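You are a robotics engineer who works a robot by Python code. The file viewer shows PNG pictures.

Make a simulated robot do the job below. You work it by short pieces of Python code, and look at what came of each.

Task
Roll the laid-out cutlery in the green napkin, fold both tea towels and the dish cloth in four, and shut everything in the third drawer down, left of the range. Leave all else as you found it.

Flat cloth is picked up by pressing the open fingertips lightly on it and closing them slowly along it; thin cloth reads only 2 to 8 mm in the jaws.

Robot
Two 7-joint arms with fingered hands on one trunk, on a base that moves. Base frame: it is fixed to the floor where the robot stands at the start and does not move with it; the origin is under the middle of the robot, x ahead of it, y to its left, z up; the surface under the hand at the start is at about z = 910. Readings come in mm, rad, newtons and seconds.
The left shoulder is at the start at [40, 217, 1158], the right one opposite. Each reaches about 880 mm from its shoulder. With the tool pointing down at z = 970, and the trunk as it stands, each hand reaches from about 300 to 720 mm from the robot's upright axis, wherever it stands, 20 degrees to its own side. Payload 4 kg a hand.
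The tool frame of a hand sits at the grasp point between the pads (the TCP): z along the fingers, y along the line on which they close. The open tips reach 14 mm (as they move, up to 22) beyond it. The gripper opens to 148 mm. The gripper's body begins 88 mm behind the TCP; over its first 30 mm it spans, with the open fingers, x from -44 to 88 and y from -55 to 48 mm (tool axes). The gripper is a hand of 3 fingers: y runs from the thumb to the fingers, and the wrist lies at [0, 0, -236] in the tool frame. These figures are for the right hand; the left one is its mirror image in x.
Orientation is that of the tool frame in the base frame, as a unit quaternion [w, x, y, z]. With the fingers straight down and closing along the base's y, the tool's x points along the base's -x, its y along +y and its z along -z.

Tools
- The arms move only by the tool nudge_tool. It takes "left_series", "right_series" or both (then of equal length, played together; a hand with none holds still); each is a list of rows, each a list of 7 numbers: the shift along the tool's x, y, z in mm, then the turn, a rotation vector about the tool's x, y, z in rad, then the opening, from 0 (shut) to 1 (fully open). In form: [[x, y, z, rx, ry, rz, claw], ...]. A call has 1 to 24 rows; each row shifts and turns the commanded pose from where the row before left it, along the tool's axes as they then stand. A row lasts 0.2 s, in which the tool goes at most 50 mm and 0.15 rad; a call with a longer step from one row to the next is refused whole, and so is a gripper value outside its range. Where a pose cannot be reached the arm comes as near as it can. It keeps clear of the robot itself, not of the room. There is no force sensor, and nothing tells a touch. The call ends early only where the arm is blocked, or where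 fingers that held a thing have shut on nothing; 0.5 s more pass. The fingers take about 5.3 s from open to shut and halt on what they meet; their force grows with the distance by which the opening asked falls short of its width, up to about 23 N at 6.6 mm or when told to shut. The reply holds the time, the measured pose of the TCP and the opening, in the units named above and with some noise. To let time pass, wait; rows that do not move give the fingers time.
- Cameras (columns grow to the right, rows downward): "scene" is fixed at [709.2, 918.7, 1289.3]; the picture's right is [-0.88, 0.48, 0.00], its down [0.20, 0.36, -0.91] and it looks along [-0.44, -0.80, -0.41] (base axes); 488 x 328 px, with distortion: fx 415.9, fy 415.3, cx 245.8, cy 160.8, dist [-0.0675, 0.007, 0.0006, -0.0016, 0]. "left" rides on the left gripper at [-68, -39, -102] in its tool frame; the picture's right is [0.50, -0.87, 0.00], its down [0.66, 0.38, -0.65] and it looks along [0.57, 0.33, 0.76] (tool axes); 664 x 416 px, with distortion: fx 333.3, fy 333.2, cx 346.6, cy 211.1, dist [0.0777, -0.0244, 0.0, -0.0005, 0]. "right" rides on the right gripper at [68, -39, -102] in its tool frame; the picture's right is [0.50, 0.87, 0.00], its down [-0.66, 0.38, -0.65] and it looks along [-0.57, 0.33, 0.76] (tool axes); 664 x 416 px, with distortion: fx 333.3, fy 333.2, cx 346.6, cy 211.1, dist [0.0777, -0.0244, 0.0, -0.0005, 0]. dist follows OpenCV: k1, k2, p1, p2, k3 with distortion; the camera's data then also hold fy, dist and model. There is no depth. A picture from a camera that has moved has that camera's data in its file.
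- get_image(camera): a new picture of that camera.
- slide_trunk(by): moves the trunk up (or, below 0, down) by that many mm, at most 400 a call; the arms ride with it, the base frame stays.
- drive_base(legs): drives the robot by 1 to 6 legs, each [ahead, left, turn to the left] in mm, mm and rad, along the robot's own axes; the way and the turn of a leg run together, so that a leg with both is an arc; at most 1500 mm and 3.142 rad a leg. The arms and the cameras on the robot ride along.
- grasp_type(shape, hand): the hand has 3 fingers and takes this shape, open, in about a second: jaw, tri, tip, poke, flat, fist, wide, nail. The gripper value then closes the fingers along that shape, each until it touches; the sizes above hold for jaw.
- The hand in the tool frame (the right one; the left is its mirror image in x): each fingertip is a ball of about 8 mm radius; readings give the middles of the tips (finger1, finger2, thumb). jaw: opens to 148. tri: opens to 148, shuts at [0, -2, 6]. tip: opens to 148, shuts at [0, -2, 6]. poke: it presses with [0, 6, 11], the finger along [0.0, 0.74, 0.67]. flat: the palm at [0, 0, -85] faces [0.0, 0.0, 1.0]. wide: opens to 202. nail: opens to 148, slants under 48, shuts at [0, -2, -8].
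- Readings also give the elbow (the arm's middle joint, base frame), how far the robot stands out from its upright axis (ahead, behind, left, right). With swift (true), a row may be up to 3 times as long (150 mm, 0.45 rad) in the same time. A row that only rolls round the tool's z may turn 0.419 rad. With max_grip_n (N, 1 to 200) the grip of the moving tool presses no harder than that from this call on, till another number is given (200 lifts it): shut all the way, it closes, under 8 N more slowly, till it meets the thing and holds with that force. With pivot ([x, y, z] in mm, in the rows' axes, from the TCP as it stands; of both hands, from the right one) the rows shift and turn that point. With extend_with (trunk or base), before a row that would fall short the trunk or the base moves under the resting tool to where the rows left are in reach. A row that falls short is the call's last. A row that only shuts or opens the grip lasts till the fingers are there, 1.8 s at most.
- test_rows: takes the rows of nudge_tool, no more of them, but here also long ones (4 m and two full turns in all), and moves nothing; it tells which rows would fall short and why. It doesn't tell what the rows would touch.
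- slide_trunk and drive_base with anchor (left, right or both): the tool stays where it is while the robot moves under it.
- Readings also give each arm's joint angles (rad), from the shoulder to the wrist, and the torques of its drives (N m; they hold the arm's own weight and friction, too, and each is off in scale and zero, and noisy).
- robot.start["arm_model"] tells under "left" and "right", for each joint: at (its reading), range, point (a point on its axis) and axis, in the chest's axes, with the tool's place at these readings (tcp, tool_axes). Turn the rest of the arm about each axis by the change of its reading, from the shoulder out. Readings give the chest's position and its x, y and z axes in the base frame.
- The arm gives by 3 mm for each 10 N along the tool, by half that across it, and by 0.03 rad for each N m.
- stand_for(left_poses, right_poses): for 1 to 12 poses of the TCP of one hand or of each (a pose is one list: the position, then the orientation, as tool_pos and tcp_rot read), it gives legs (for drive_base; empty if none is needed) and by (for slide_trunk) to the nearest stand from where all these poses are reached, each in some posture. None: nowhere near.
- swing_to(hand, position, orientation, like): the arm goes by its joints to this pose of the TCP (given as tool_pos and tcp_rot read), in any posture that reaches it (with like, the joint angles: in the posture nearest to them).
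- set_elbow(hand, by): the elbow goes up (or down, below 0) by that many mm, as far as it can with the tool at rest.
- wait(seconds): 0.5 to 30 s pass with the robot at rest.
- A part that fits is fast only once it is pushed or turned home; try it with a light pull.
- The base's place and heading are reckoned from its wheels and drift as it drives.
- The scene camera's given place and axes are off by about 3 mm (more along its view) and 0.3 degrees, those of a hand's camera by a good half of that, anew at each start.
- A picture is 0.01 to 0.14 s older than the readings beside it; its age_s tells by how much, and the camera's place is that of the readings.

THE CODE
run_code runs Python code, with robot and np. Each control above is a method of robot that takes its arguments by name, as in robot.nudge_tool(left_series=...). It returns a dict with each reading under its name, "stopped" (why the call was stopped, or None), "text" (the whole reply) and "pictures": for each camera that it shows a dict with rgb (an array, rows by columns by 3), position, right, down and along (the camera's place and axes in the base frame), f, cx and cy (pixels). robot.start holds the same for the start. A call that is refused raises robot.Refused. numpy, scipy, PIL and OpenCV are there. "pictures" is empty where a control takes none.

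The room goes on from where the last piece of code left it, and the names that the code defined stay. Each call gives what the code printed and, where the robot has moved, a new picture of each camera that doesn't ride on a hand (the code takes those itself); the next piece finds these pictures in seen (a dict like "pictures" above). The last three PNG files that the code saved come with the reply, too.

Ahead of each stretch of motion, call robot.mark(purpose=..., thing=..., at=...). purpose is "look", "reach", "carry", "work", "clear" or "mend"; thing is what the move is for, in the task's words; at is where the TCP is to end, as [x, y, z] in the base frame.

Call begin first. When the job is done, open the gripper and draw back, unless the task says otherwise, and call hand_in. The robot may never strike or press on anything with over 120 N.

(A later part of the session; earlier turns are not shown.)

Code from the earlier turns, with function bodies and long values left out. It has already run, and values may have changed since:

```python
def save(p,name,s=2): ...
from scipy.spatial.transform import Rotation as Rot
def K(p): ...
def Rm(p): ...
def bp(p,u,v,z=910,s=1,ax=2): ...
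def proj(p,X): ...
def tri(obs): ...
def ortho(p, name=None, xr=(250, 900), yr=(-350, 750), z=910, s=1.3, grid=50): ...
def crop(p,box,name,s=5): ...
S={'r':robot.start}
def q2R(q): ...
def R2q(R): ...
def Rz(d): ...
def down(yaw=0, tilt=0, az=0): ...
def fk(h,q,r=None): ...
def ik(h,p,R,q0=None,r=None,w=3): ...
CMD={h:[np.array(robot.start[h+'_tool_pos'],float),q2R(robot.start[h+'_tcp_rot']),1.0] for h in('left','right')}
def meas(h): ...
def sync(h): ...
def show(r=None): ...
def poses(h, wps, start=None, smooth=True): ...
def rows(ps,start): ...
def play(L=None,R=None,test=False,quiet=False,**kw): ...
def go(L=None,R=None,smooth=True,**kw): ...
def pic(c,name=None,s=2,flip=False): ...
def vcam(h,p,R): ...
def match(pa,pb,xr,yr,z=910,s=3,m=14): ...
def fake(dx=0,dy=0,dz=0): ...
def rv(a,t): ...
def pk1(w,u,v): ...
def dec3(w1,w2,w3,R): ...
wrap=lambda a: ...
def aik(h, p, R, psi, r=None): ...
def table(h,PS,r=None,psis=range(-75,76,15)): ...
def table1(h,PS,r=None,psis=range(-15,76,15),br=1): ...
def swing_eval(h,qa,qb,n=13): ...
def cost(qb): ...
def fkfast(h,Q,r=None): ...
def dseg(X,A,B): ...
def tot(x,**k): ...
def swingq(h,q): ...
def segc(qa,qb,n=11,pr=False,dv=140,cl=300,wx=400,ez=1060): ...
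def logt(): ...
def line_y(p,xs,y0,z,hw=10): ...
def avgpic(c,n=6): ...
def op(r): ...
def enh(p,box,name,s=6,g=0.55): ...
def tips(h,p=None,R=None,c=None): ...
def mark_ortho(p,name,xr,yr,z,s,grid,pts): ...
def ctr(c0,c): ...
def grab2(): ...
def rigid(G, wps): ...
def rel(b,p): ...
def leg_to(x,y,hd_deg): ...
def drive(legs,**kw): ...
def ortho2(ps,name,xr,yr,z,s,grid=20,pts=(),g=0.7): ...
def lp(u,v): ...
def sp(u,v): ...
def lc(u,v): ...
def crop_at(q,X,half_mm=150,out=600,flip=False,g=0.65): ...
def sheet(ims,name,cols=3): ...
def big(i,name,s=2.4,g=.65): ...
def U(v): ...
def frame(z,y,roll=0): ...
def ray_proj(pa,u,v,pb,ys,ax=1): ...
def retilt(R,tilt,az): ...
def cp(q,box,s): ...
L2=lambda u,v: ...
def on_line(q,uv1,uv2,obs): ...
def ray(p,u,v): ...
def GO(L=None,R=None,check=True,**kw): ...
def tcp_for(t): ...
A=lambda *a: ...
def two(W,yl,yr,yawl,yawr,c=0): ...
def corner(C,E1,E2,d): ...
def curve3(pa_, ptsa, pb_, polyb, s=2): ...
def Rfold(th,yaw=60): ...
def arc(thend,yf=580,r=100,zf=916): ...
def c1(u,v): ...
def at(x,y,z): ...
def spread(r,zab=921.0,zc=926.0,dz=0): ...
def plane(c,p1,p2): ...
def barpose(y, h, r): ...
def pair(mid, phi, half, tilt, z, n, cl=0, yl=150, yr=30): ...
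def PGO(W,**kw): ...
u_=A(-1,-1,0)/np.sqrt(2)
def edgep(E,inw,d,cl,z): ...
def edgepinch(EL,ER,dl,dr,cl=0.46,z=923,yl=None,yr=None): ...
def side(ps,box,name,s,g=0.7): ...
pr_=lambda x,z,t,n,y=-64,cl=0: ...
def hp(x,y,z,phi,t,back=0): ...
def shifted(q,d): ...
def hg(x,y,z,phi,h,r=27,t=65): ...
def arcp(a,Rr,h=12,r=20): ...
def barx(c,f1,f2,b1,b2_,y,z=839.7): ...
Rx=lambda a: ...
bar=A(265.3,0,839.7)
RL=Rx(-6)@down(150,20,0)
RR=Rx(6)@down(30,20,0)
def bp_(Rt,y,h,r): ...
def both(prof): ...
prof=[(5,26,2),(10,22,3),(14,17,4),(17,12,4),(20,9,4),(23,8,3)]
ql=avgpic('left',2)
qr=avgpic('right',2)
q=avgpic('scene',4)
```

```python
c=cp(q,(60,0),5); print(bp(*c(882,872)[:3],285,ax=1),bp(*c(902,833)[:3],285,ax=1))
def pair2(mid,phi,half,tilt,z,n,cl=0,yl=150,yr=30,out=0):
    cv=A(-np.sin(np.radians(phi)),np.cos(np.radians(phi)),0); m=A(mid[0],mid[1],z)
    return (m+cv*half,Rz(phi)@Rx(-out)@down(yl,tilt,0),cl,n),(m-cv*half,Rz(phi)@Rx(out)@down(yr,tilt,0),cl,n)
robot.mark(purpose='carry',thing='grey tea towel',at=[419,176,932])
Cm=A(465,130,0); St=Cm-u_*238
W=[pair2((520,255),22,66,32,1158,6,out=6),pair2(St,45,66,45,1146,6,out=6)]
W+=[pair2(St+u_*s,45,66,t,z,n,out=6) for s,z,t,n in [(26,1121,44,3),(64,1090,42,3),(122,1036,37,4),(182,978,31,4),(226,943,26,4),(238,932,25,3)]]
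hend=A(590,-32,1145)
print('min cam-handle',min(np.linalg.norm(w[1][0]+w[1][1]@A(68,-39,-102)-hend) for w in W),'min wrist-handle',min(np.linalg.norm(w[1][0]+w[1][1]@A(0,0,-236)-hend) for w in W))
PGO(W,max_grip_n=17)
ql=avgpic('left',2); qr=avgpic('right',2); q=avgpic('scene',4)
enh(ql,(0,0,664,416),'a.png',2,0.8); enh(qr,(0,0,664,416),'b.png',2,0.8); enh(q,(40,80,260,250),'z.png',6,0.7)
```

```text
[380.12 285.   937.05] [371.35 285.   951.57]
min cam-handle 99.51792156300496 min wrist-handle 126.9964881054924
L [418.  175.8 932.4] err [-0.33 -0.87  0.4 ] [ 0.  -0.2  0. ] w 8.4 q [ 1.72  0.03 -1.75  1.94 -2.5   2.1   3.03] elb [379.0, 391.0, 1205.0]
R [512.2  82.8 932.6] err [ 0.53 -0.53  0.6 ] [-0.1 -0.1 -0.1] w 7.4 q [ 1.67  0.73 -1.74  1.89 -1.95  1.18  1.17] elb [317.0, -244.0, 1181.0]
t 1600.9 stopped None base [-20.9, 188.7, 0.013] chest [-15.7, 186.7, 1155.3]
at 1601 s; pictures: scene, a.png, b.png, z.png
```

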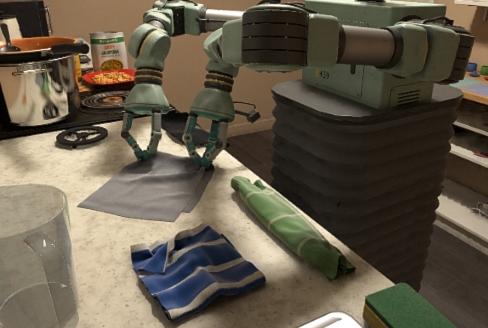

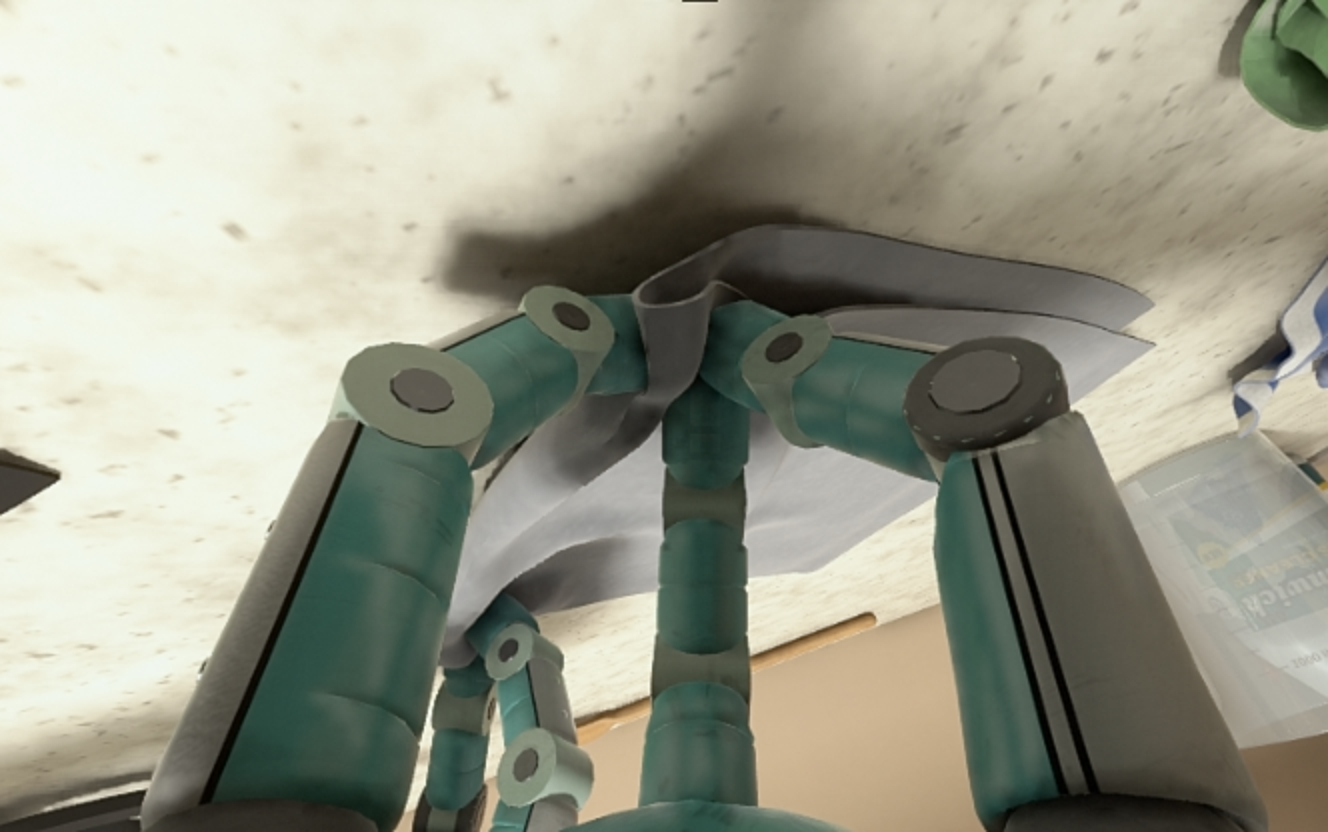

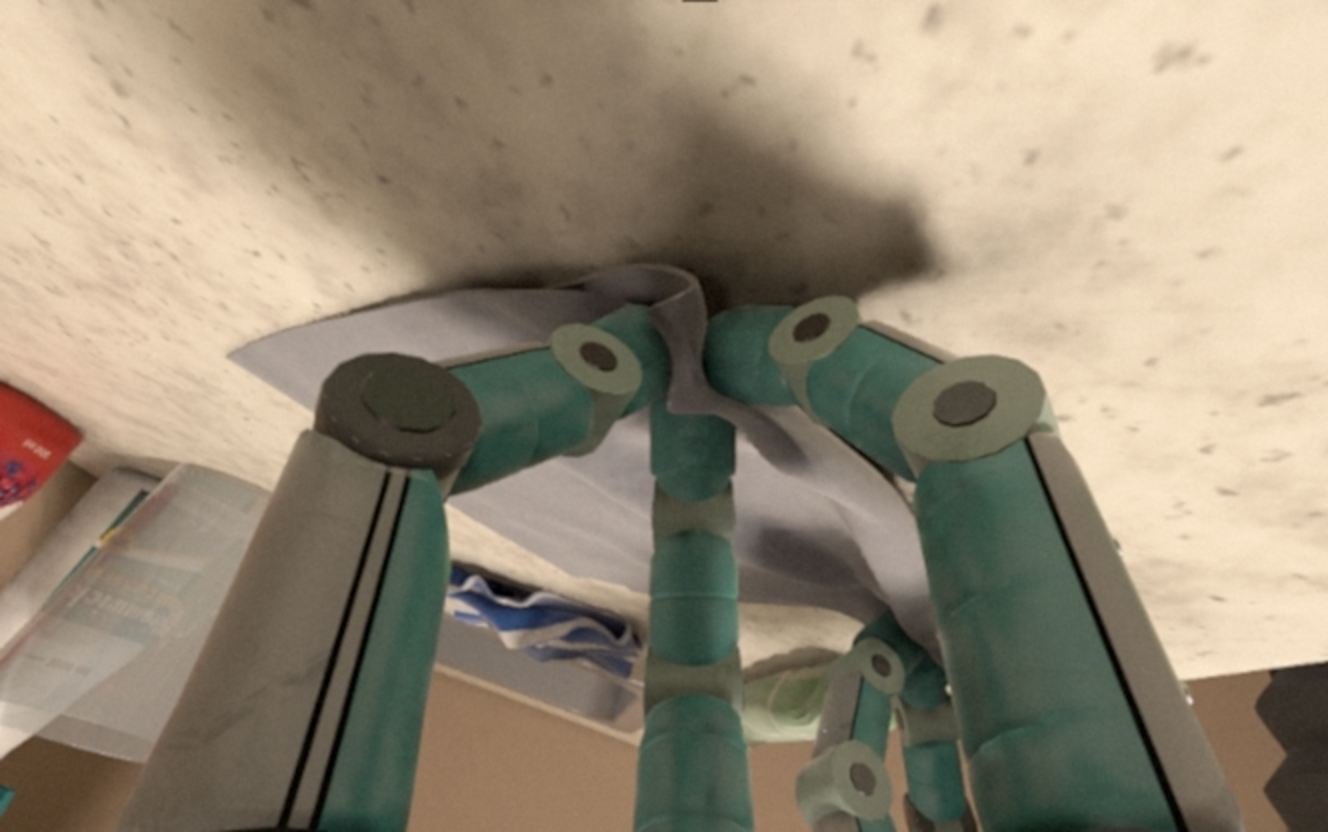

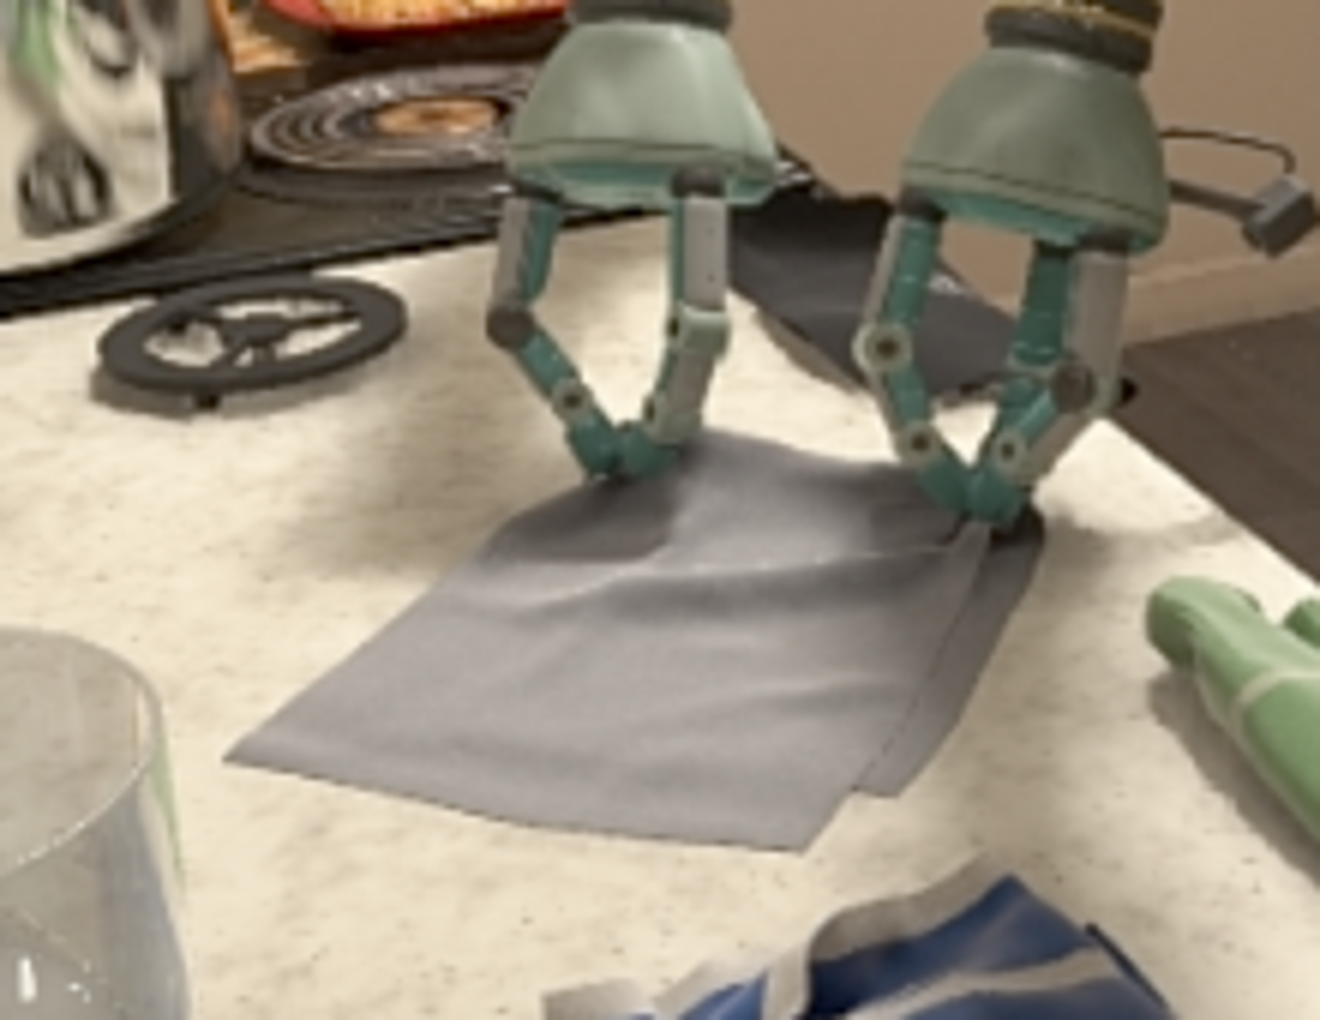

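```python
robot.mark(purpose='clear',thing='grey tea towel',at=[410,170,968])
W=[pair2(Cm+u_*2,45,68,25,938,4,0.28,out=6),pair2(Cm+u_*10,45,74,22,968,3,0.34,out=4)]
L_=[w[0] for w in W]+[(A(495,260,1000),down(165,8,45),0.46,5),(A(606,276,985),down(135),0.46,5)]
R_=[w[1] for w in W]+[(A(495,80,990),down(75,8,45),0.46,5),(A(460,122,985),down(75),0.46,5)]
GO(L=L_,R=R_)
ql=avgpic('left',3); qr=avgpic('right',3); q=avgpic('scene',6)
enh(ql,(0,0,664,416),'a.png',2,0.8); enh(qr,(0,0,664,416),'b.png',2,0.8); enh(q,(40,80,260,250),'z.png',6,0.7)
```

```text
L [606.7 276.  985.2] err [0.7 0.  0.2] [ 0.2  0.2 -0.1] w 67.0 q [ 1.78  0.16 -1.8   0.93 -1.89  1.87  0.92] elb [374.0, 439.0, 1225.0]
R [461.  122.  985.4] err [ 1.  -0.   0.4] [-0.  -0.2  0. ] w 66.7 q [ 1.92  0.39 -1.84  1.75 -1.79  1.66  1.07] elb [355.0, -136.0, 1266.0]
t 1605.4 stopped None base [-20.9, 188.7, 0.013] chest [-14.9, 188.0, 1155.3]
at 1605 s; pictures: scene, a.png, b.png, z.png
```

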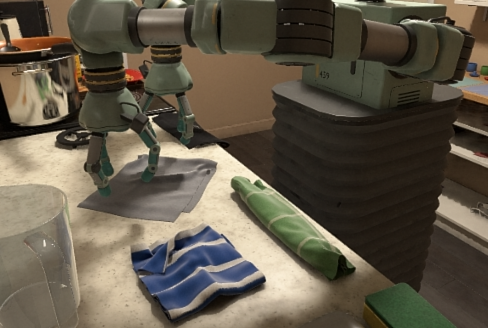

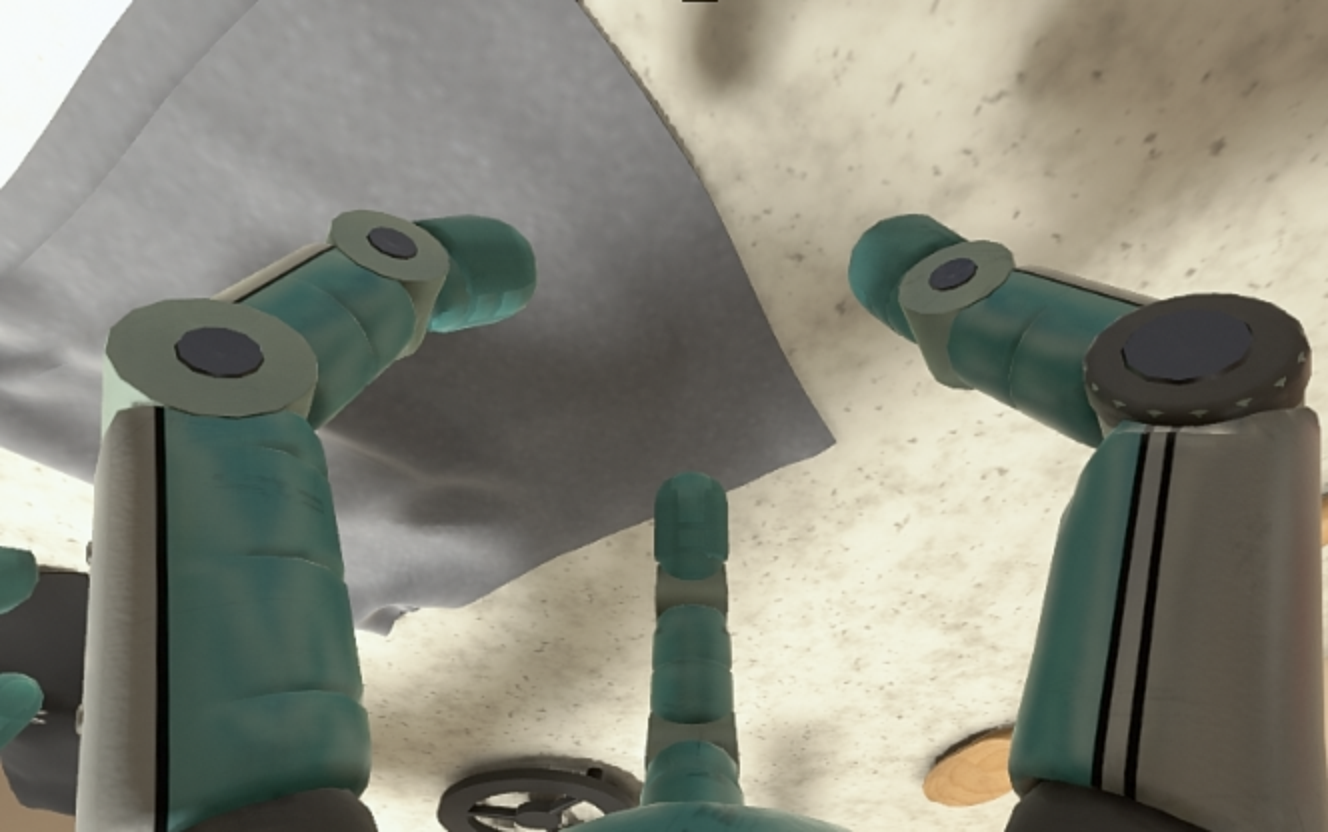

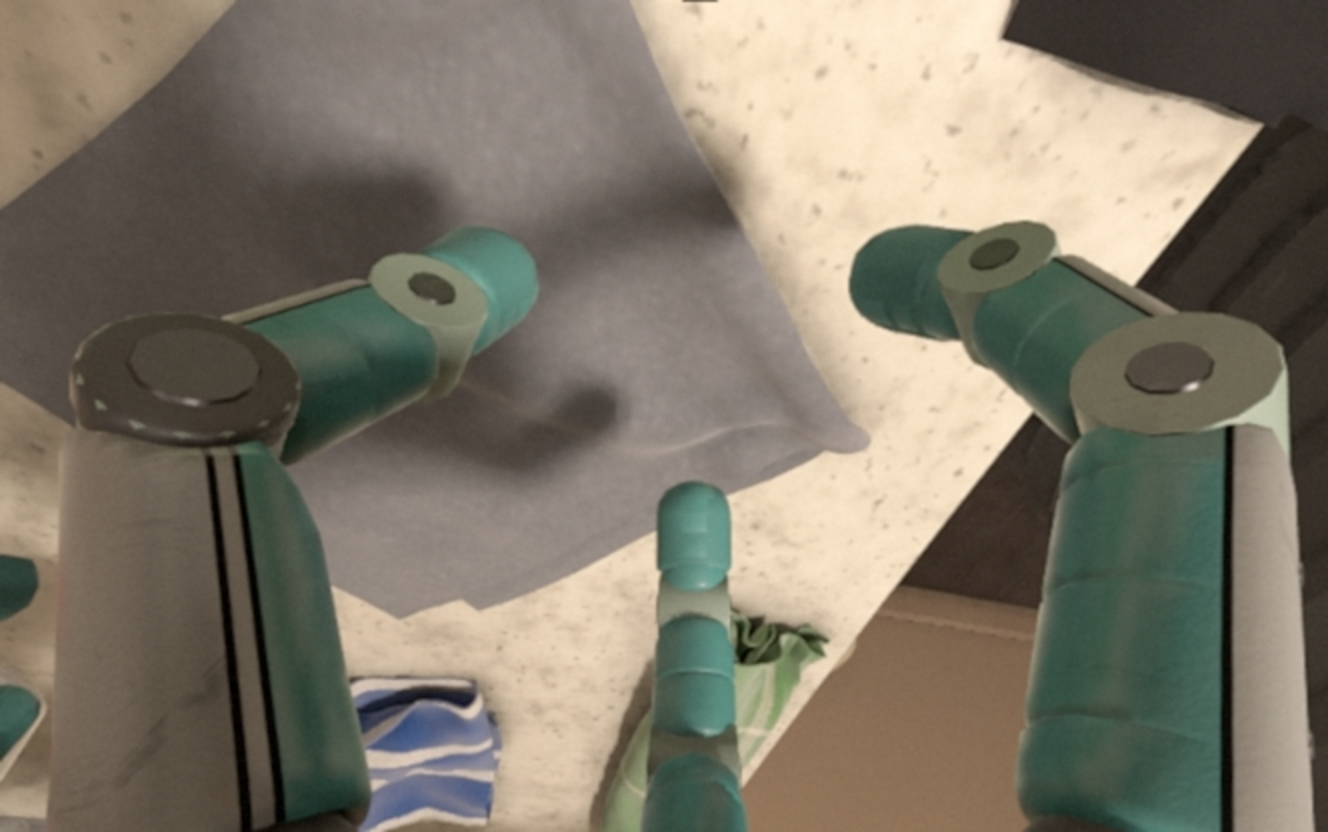

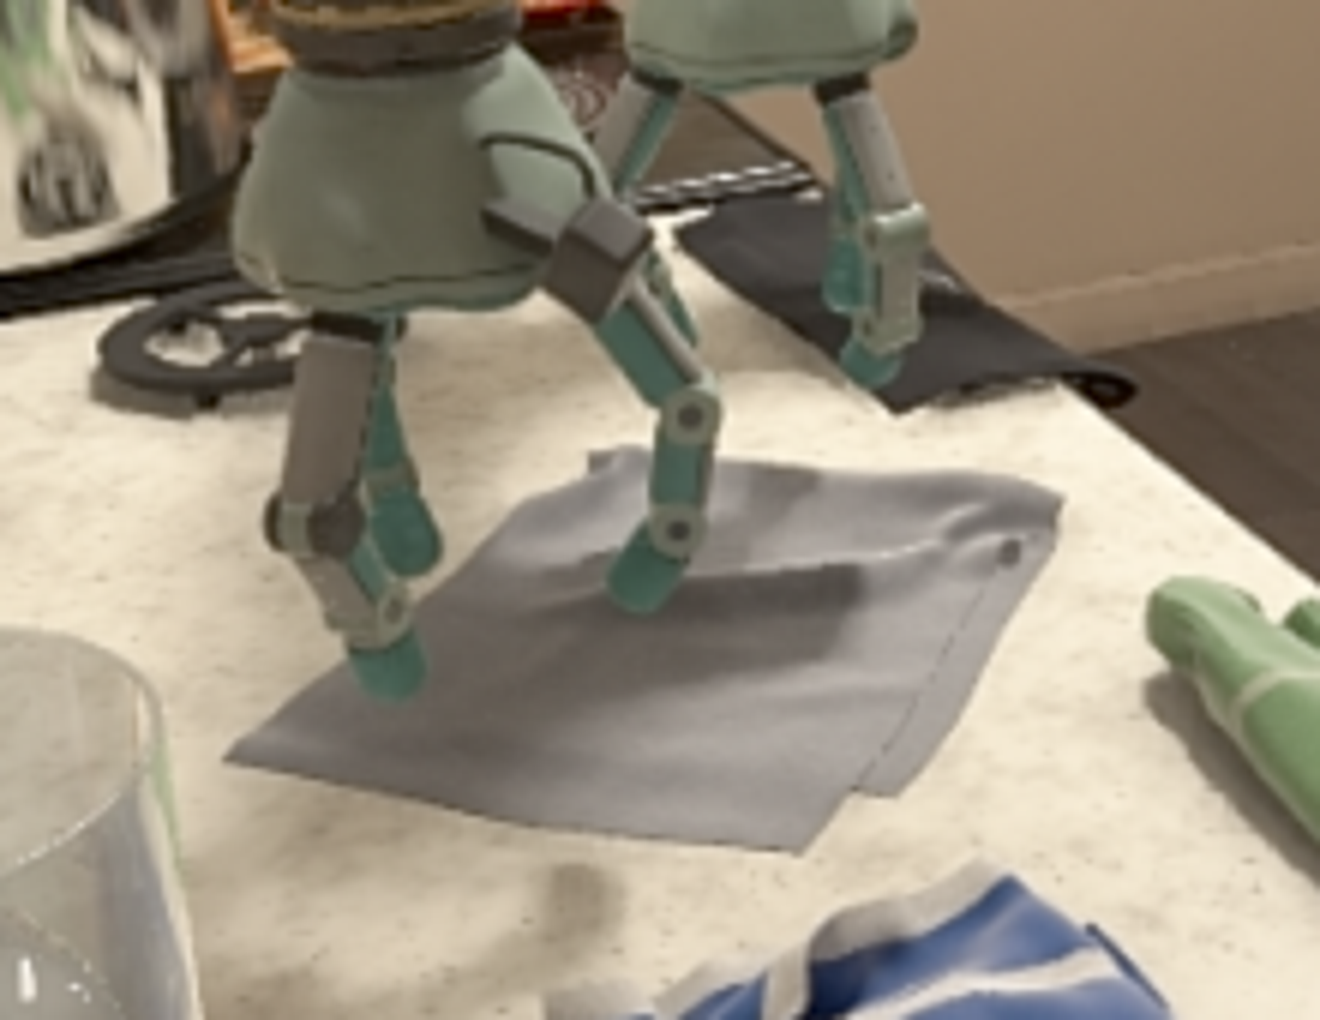

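```python
print('hem far',bp(ql,836,442,914,2))
print('hem left top',bp(qr,399,618,914,2),'lower',bp(qr,480,610,914,2),'cross',bp(qr,462,599,914,2))
print('crest right',bp(ql,386,636,918,2))
print('crest left',bp(qr,870,441,918,2))
for u,v in [(578,0),(660,118),(720,220),(790,365)]: print('hem',bp(ql,u,v,914,2).round(1))
for u,v in [(631,0),(675,110),(735,215),(790,315),(830,390)]: print('crest',bp(qr,u,v,916,2).round(1))
for u,v in [(236,0),(160,85),(0,210)]: print('right side',bp(qr,u,v,914,2).round(1))
for u,v in [(112,0),(0,190),(255,0),(10,275)]: print('left side',bp(ql,u,v,914,2).round(1))
```

```text
hem far [675.99 211.65 914.  ]
hem left top [539.96 338.3  914.  ] lower [505.68 323.4  914.  ] cross [513.76 316.84 914.  ]
crest right [523.32  51.9  918.  ]
crest left [382.65 180.37 918.  ]
hem [569.3 318.5 914. ]
hem [592. 300. 914.]
hem [613.5 279.2 914. ]
hem [648.8 238.8 914. ]
crest [487.1  76.8 916. ]
crest [472.7  95.4 916. ]
crest [451.  116.3 916. ]
crest [426.  141.5 916. ]
crest [403.5 164.7 916. ]
right side [569.1 100.8 914. ]
right side [588.8 123.9 914. ]
right side [634.7 168.3 914. ]
left side [473.2 290.6 914. ]
left side [434.8 236.6 914. ]
left side [502.3 299.2 914. ]
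left side [428.3 210.  914. ]
at 1605 s; pictures: none, as the robot has not moved
```

```python
robot.mark(purpose='reach',thing='grey tea towel',at=[580,256,923])
EH=A(607,285,0); EC=A(452,116,0); e_=(EC-EH)/np.linalg.norm(EC-EH)
GO(**edgepinch(EH,EC,45,19,cl=0.44,yl=137,yr=77),max_grip_n=17,smooth=False)
robot.mark(purpose='work',thing='grey tea towel',at=[580,256,950])
pL,pR=CMD['left'][0].copy(),CMD['right'][0].copy()
GO(L=[(pL+A(0,0,4),None,0,3),(pL+A(0,0,30),None,0,4)],R=[(pR+A(0,0,4),None,0,3),(pR+A(0,0,30),None,0,4)],max_grip_n=17)
print(S['r']['left_fingertips'],S['r']['right_fingertips'])
ql=avgpic('left',2); qr=avgpic('right',2); q=avgpic('scene',4)
enh(ql,(0,0,664,416),'a.png',2,0.8); enh(qr,(0,0,664,416),'b.png',2,0.8); enh(q,(40,80,260,250),'z.png',6,0.7)
```

```text
L [579.8 255.3 923.7] err [-0.24 -0.3   0.7 ] [ 0.1 -0.   0. ] w 15.8 q [ 1.68  0.19 -1.77  1.12 -1.95  1.75  1.18] elb [378.0, 452.0, 1189.0]
R [462.9 125.5 924.4] err [ 1.51 -0.74  1.4 ] [ 0.   0.  -0.2] w 17.0 q [ 1.8   0.38 -1.88  1.76 -1.87  1.57  1.11] elb [367.0, -131.0, 1227.0]
t 1610.4 stopped None base [-20.9, 188.7, 0.013] chest [-15.5, 187.9, 1155.3]
L [579.1 255.2 953.5] err [-0.94 -0.4   0.5 ] [ 0.1 -0.  -0.1] w 15.8 q [ 1.73  0.19 -1.77  1.12 -1.93  1.8   1.15] elb [375.0, 452.0, 1208.0]
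R [462.2 125.3 953.5] err [ 0.81 -0.94  0.5 ] [ 0.   0.  -0.1] w 16.8 q [ 1.85  0.38 -1.85  1.76 -1.83  1.62  1.07] elb [362.0, -132.0, 1245.0]
t 1612.7 stopped None base [-20.9, 188.7, 0.013] chest [-15.3, 187.9, 1155.3]
[[-9.7, 4.1, 2.3], [7.8, 4.1, 2.4], [0.0, -10.3, 2.7]] [[7.8, 3.2, 3.1], [-6.4, 4.9, 1.8], [-0.2, -10.9, 3.2]]
at 1616 s; pictures: scene, a.png, b.png, z.png
```

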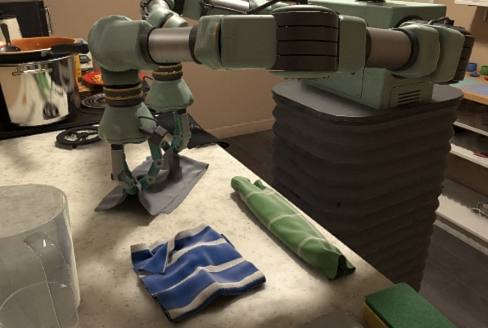

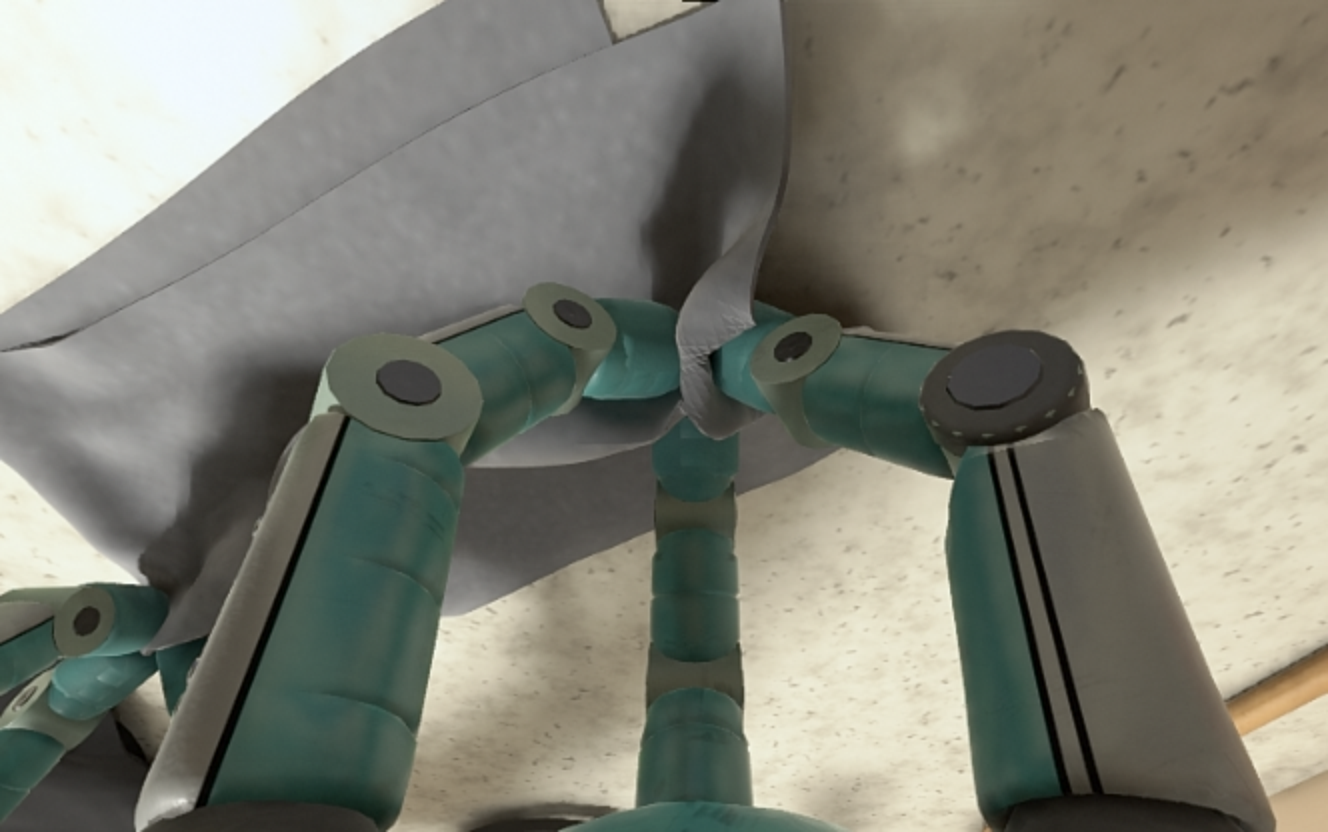

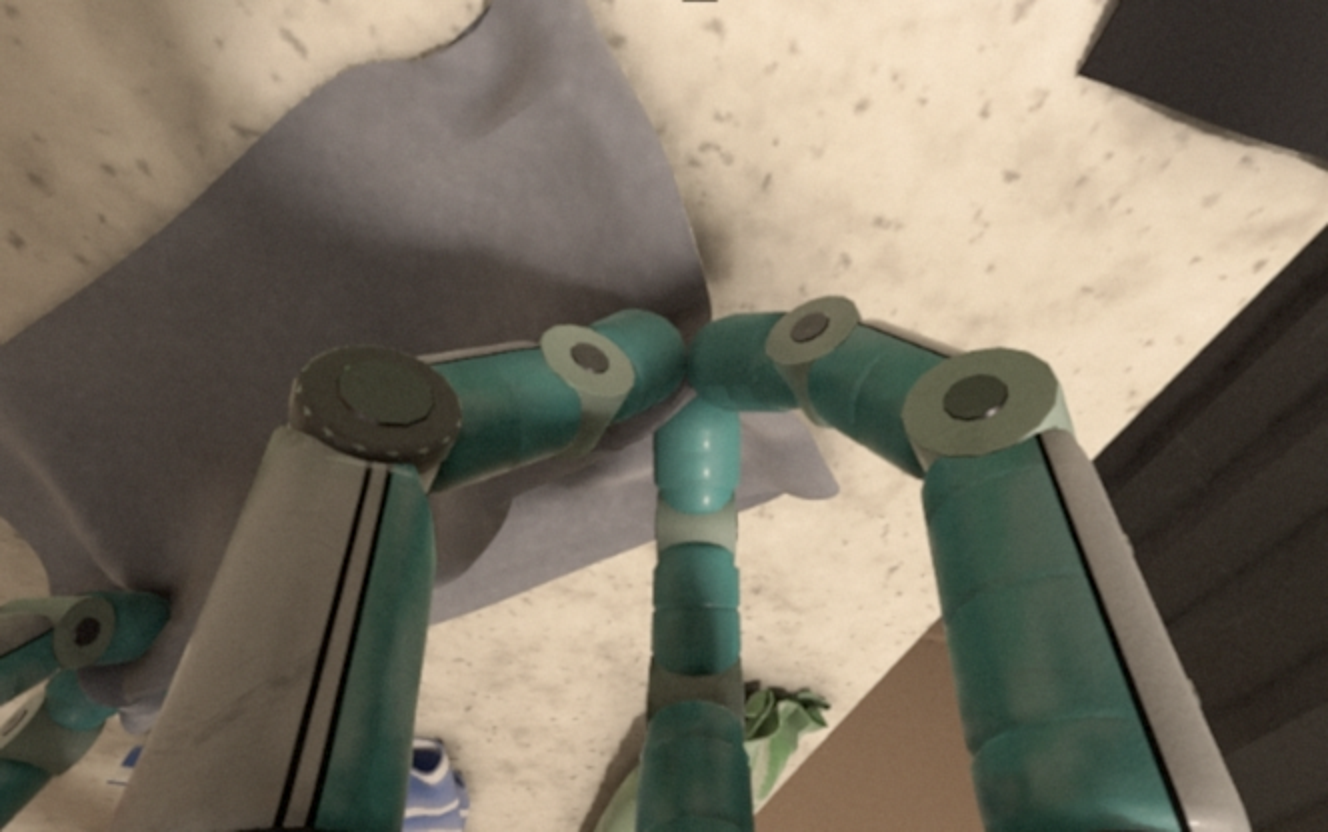

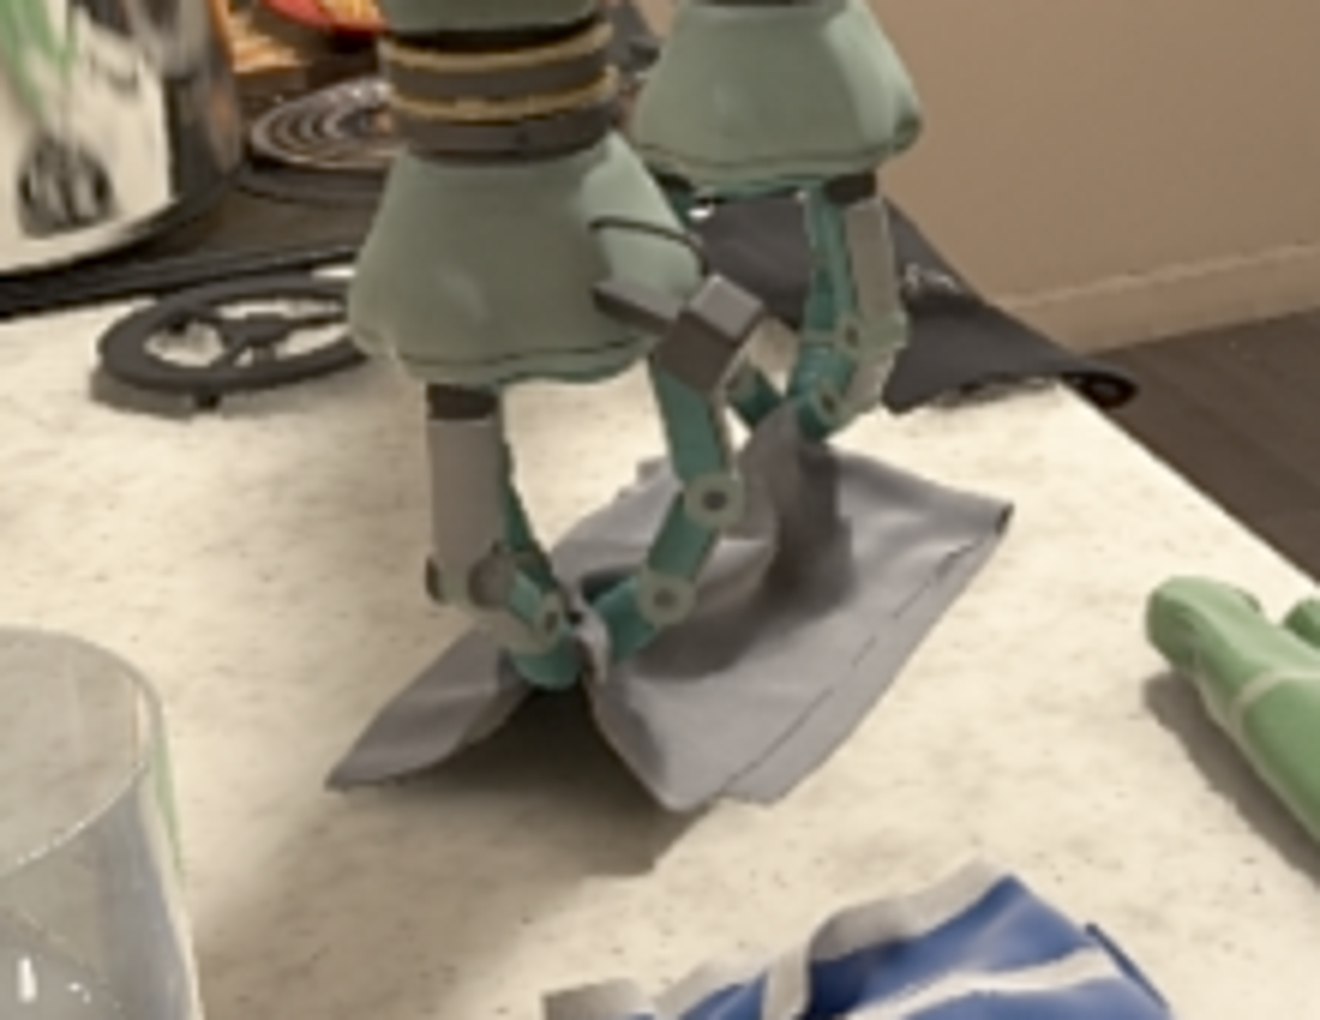

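```python
GO(L=[(pL+A(0,0,104)-e_*2,None,0,7)],R=[(pR+A(0,0,104)+e_*2,None,0,7)],max_grip_n=17)
ql=pic('left','l.png'); qr=pic('right','r.png'); q=avgpic('scene',2)
enh(q,(40,80,260,250),'z.png',6,0.7)
```

```text
L [ 581.1  256.3 1028.3] err [-0.29 -0.78  1.3 ] [ 0.1 -0.  -0.1] w 15.8 q [ 1.86  0.17 -1.78  1.04 -1.87  1.92  1.03] elb [367.0, 442.0, 1255.0]
R [ 461.4  124.4 1027.1] err [ 1.36 -0.36  0.1 ] [ 0.   0.2 -0.1] w 16.8 q [ 1.98  0.38 -1.81  1.71 -1.74  1.74  0.97] elb [347.0, -132.0, 1290.0]
t 1620.9 stopped None base [-20.9, 188.7, 0.013] chest [-15.4, 187.9, 1155.3]
at 1624 s; pictures: scene, l.png, r.png, z.png
```

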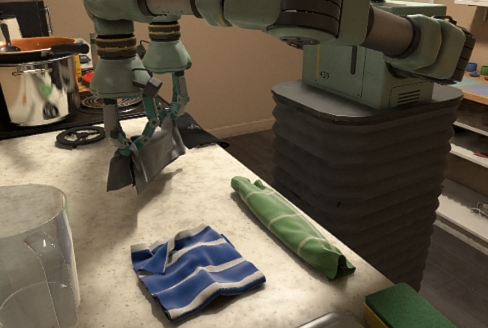

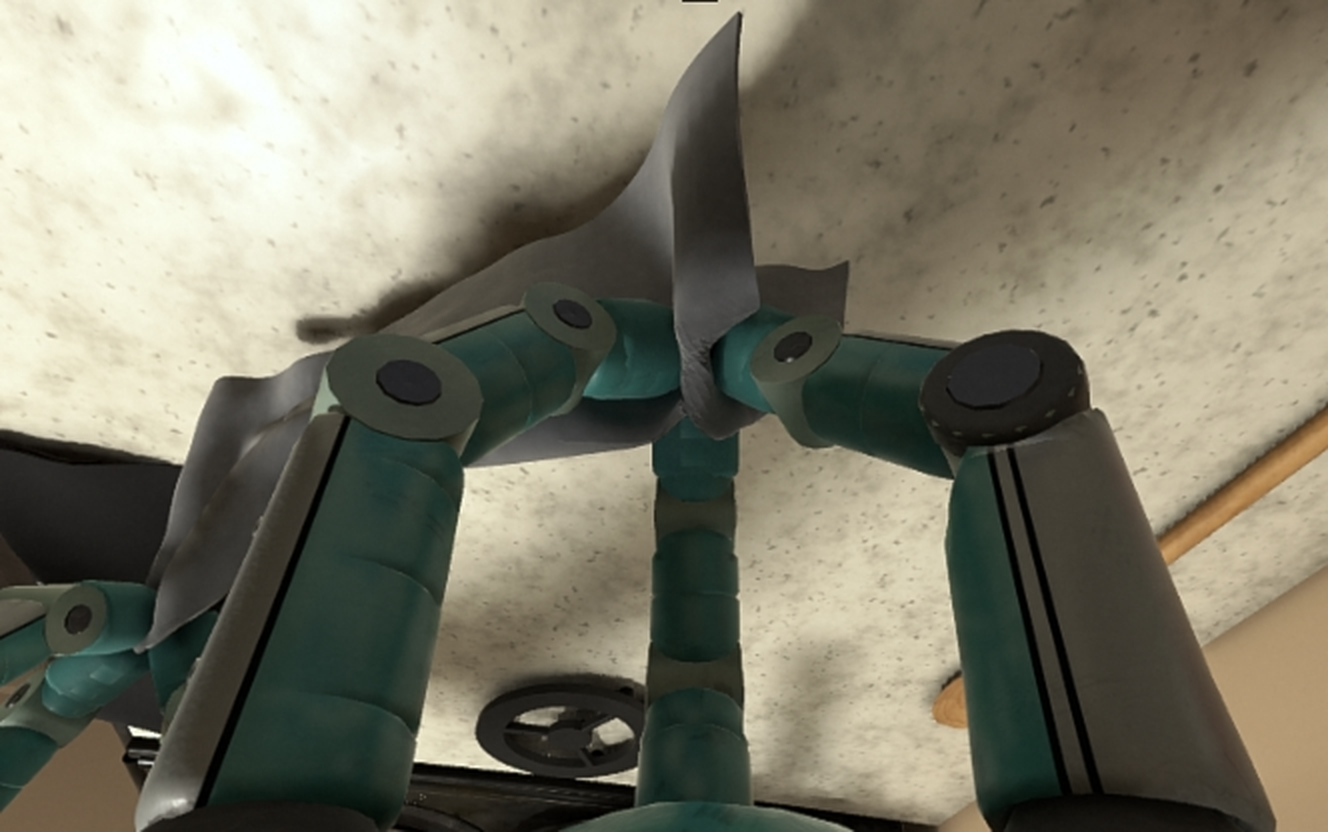

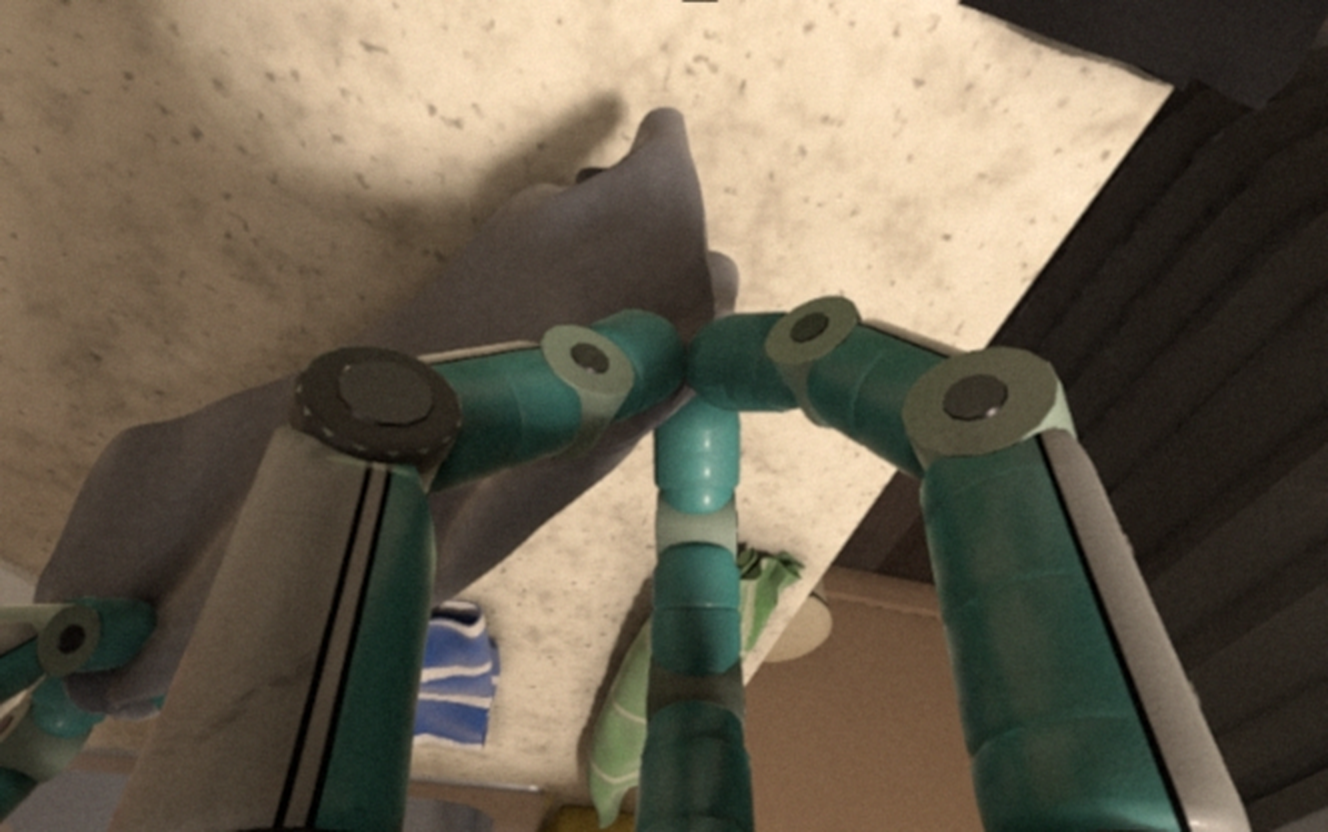

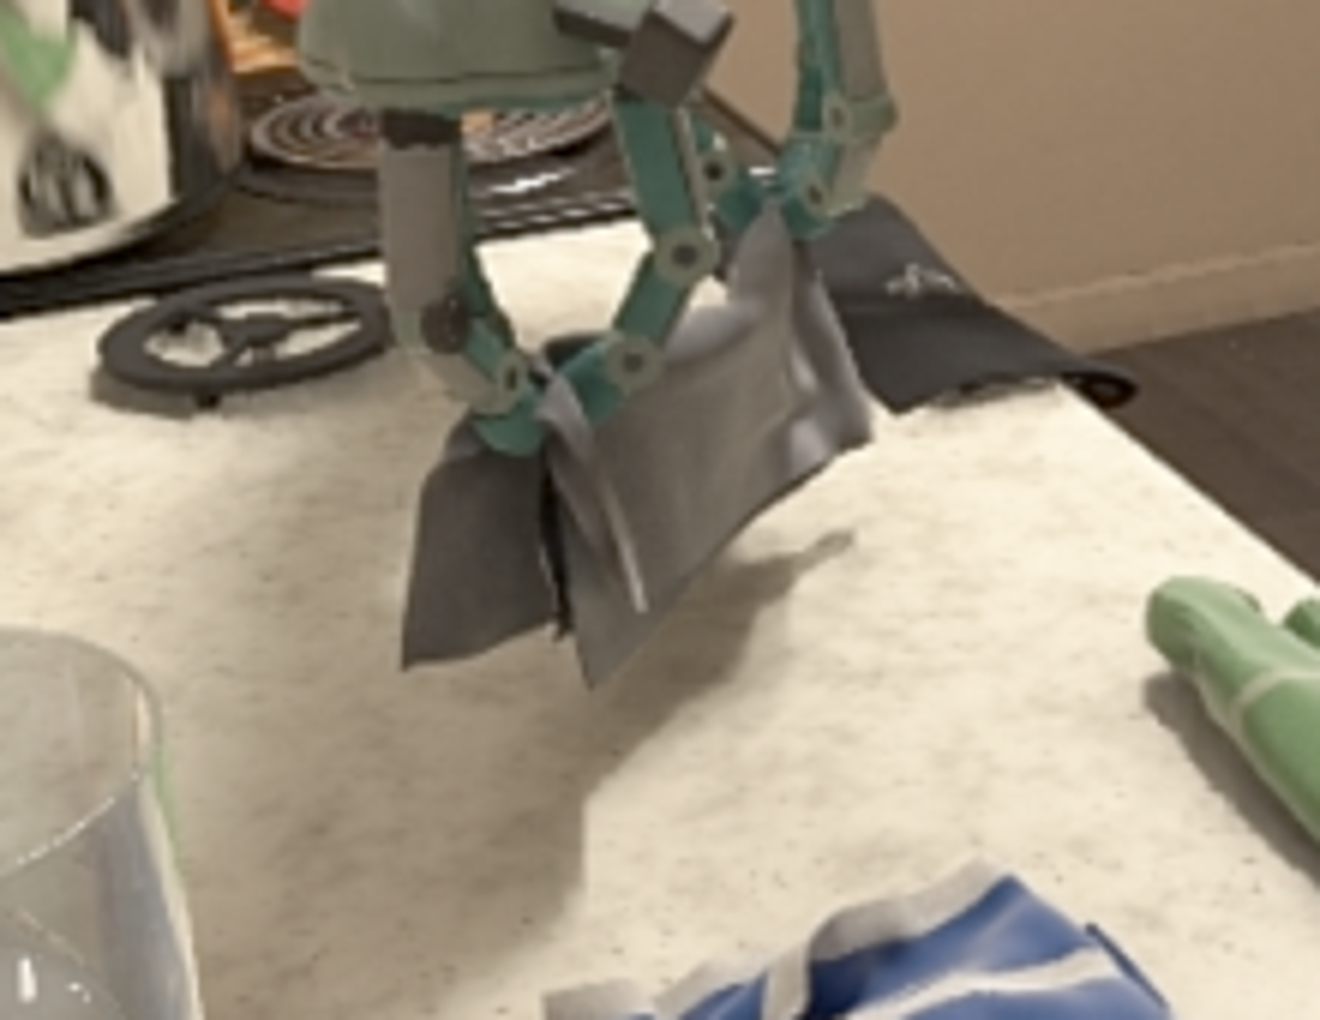

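```python
for u,v in [(960,3),(1060,45),(1170,86),(1255,105)]: print('black',bp(qr,u,v,918,2).round(0))
for u,v in [(745,548),(800,560),(770,545)]: print('roll',bp(qr,u,v,914,2).round(0),bp(qr,u,v,925,2).round(0))
for u,v in [(1170,88),(990,345),(895,470),(745,685)]: print('edge',bp(qr,u,v,912,2).round(1))
c=cp(q,(40,80),6); print('roll by scene',bp(*c(1150,600)[:3],935),bp(*c(1170,665)[:3],915))
half=np.linalg.norm(CMD['left'][0]-CMD['right'][0])/2; print(half)
```

```text
black [406.  63. 918.]
black [374.  64. 918.]
black [338.  64. 918.]
black [312.  62. 918.]
roll [380. 300. 914.] [386. 288. 925.]
roll [350. 301. 914.] [357. 288. 925.]
roll [369. 294. 914.] [375. 282. 925.]
edge [333.7  65.3 912. ]
edge [331.2 158.1 912. ]
edge [333.1 229.8 912. ]
edge [332.7 432.2 912. ]
roll by scene [396.99 297.94 935.  ] [394.34 305.87 915.  ]
89.76818767100761
at 1624 s; pictures: none, as the robot has not moved
```

```python
robot.mark(purpose='carry',thing='grey tea towel',at=[316,270,926])
W=[pair2((505,187),-22,half,12,1028,5,0,182,122),pair2((480,180),0,half,26,1022,5,0,182,122)]
PGO(W,max_grip_n=17)
keep={h:[x.copy() if hasattr(x,'copy') else x for x in CMD[h]] for h in CMD}
drive([leg_to(-230,170,0)],anchor='both')
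CMD['left'][2]=CMD['right'][2]=0
ql=pic('left','l.png'); qr=pic('right','r.png'); q=avgpic('scene',2)
enh(q,(100,60,300,220),'z.png',6,0.7)
```

```text
L [ 479.2  269.9 1022.4] err [-0.8   0.13  0.4 ] [-0.1  0.2 -0.1] w 15.8 q [ 1.84  0.47 -1.62  2.06 -2.37  1.85  2.61] elb [341.0, 549.0, 1242.0]
R [ 481.1   89.5 1022.8] err [ 1.1  -0.73  0.8 ] [-0.2 -0.2 -0.1] w 13.2 q [ 2.1   0.5  -1.96  2.11 -2.13  1.48  0.65] elb [318.0, -173.0, 1314.0]
t 1627.1 stopped None base [-20.9, 188.7, 0.013] chest [-16.0, 188.1, 1154.0]
L [ 480.4  270.3 1022.1] err [0. 0. 0.] [0. 0. 0.] w 15.8 q [ 1.74  0.27 -1.62  1.12 -2.24  1.6   2.  ] elb [164.0, 458.0, 1214.0]
R [ 480.8   90.4 1022.7] err [0. 0. 0.] [0. 0. 0.] w 12.5 q [ 1.89  0.2  -1.94  1.09 -1.91  1.37 -0.04] elb [158.0, -91.0, 1257.0]
t 1632.3 stopped None base [-230.1, 171.2, -0.001] chest [-223.9, 171.5, 1154.0]
at 1633 s; pictures: scene, l.png, r.png, z.png
```

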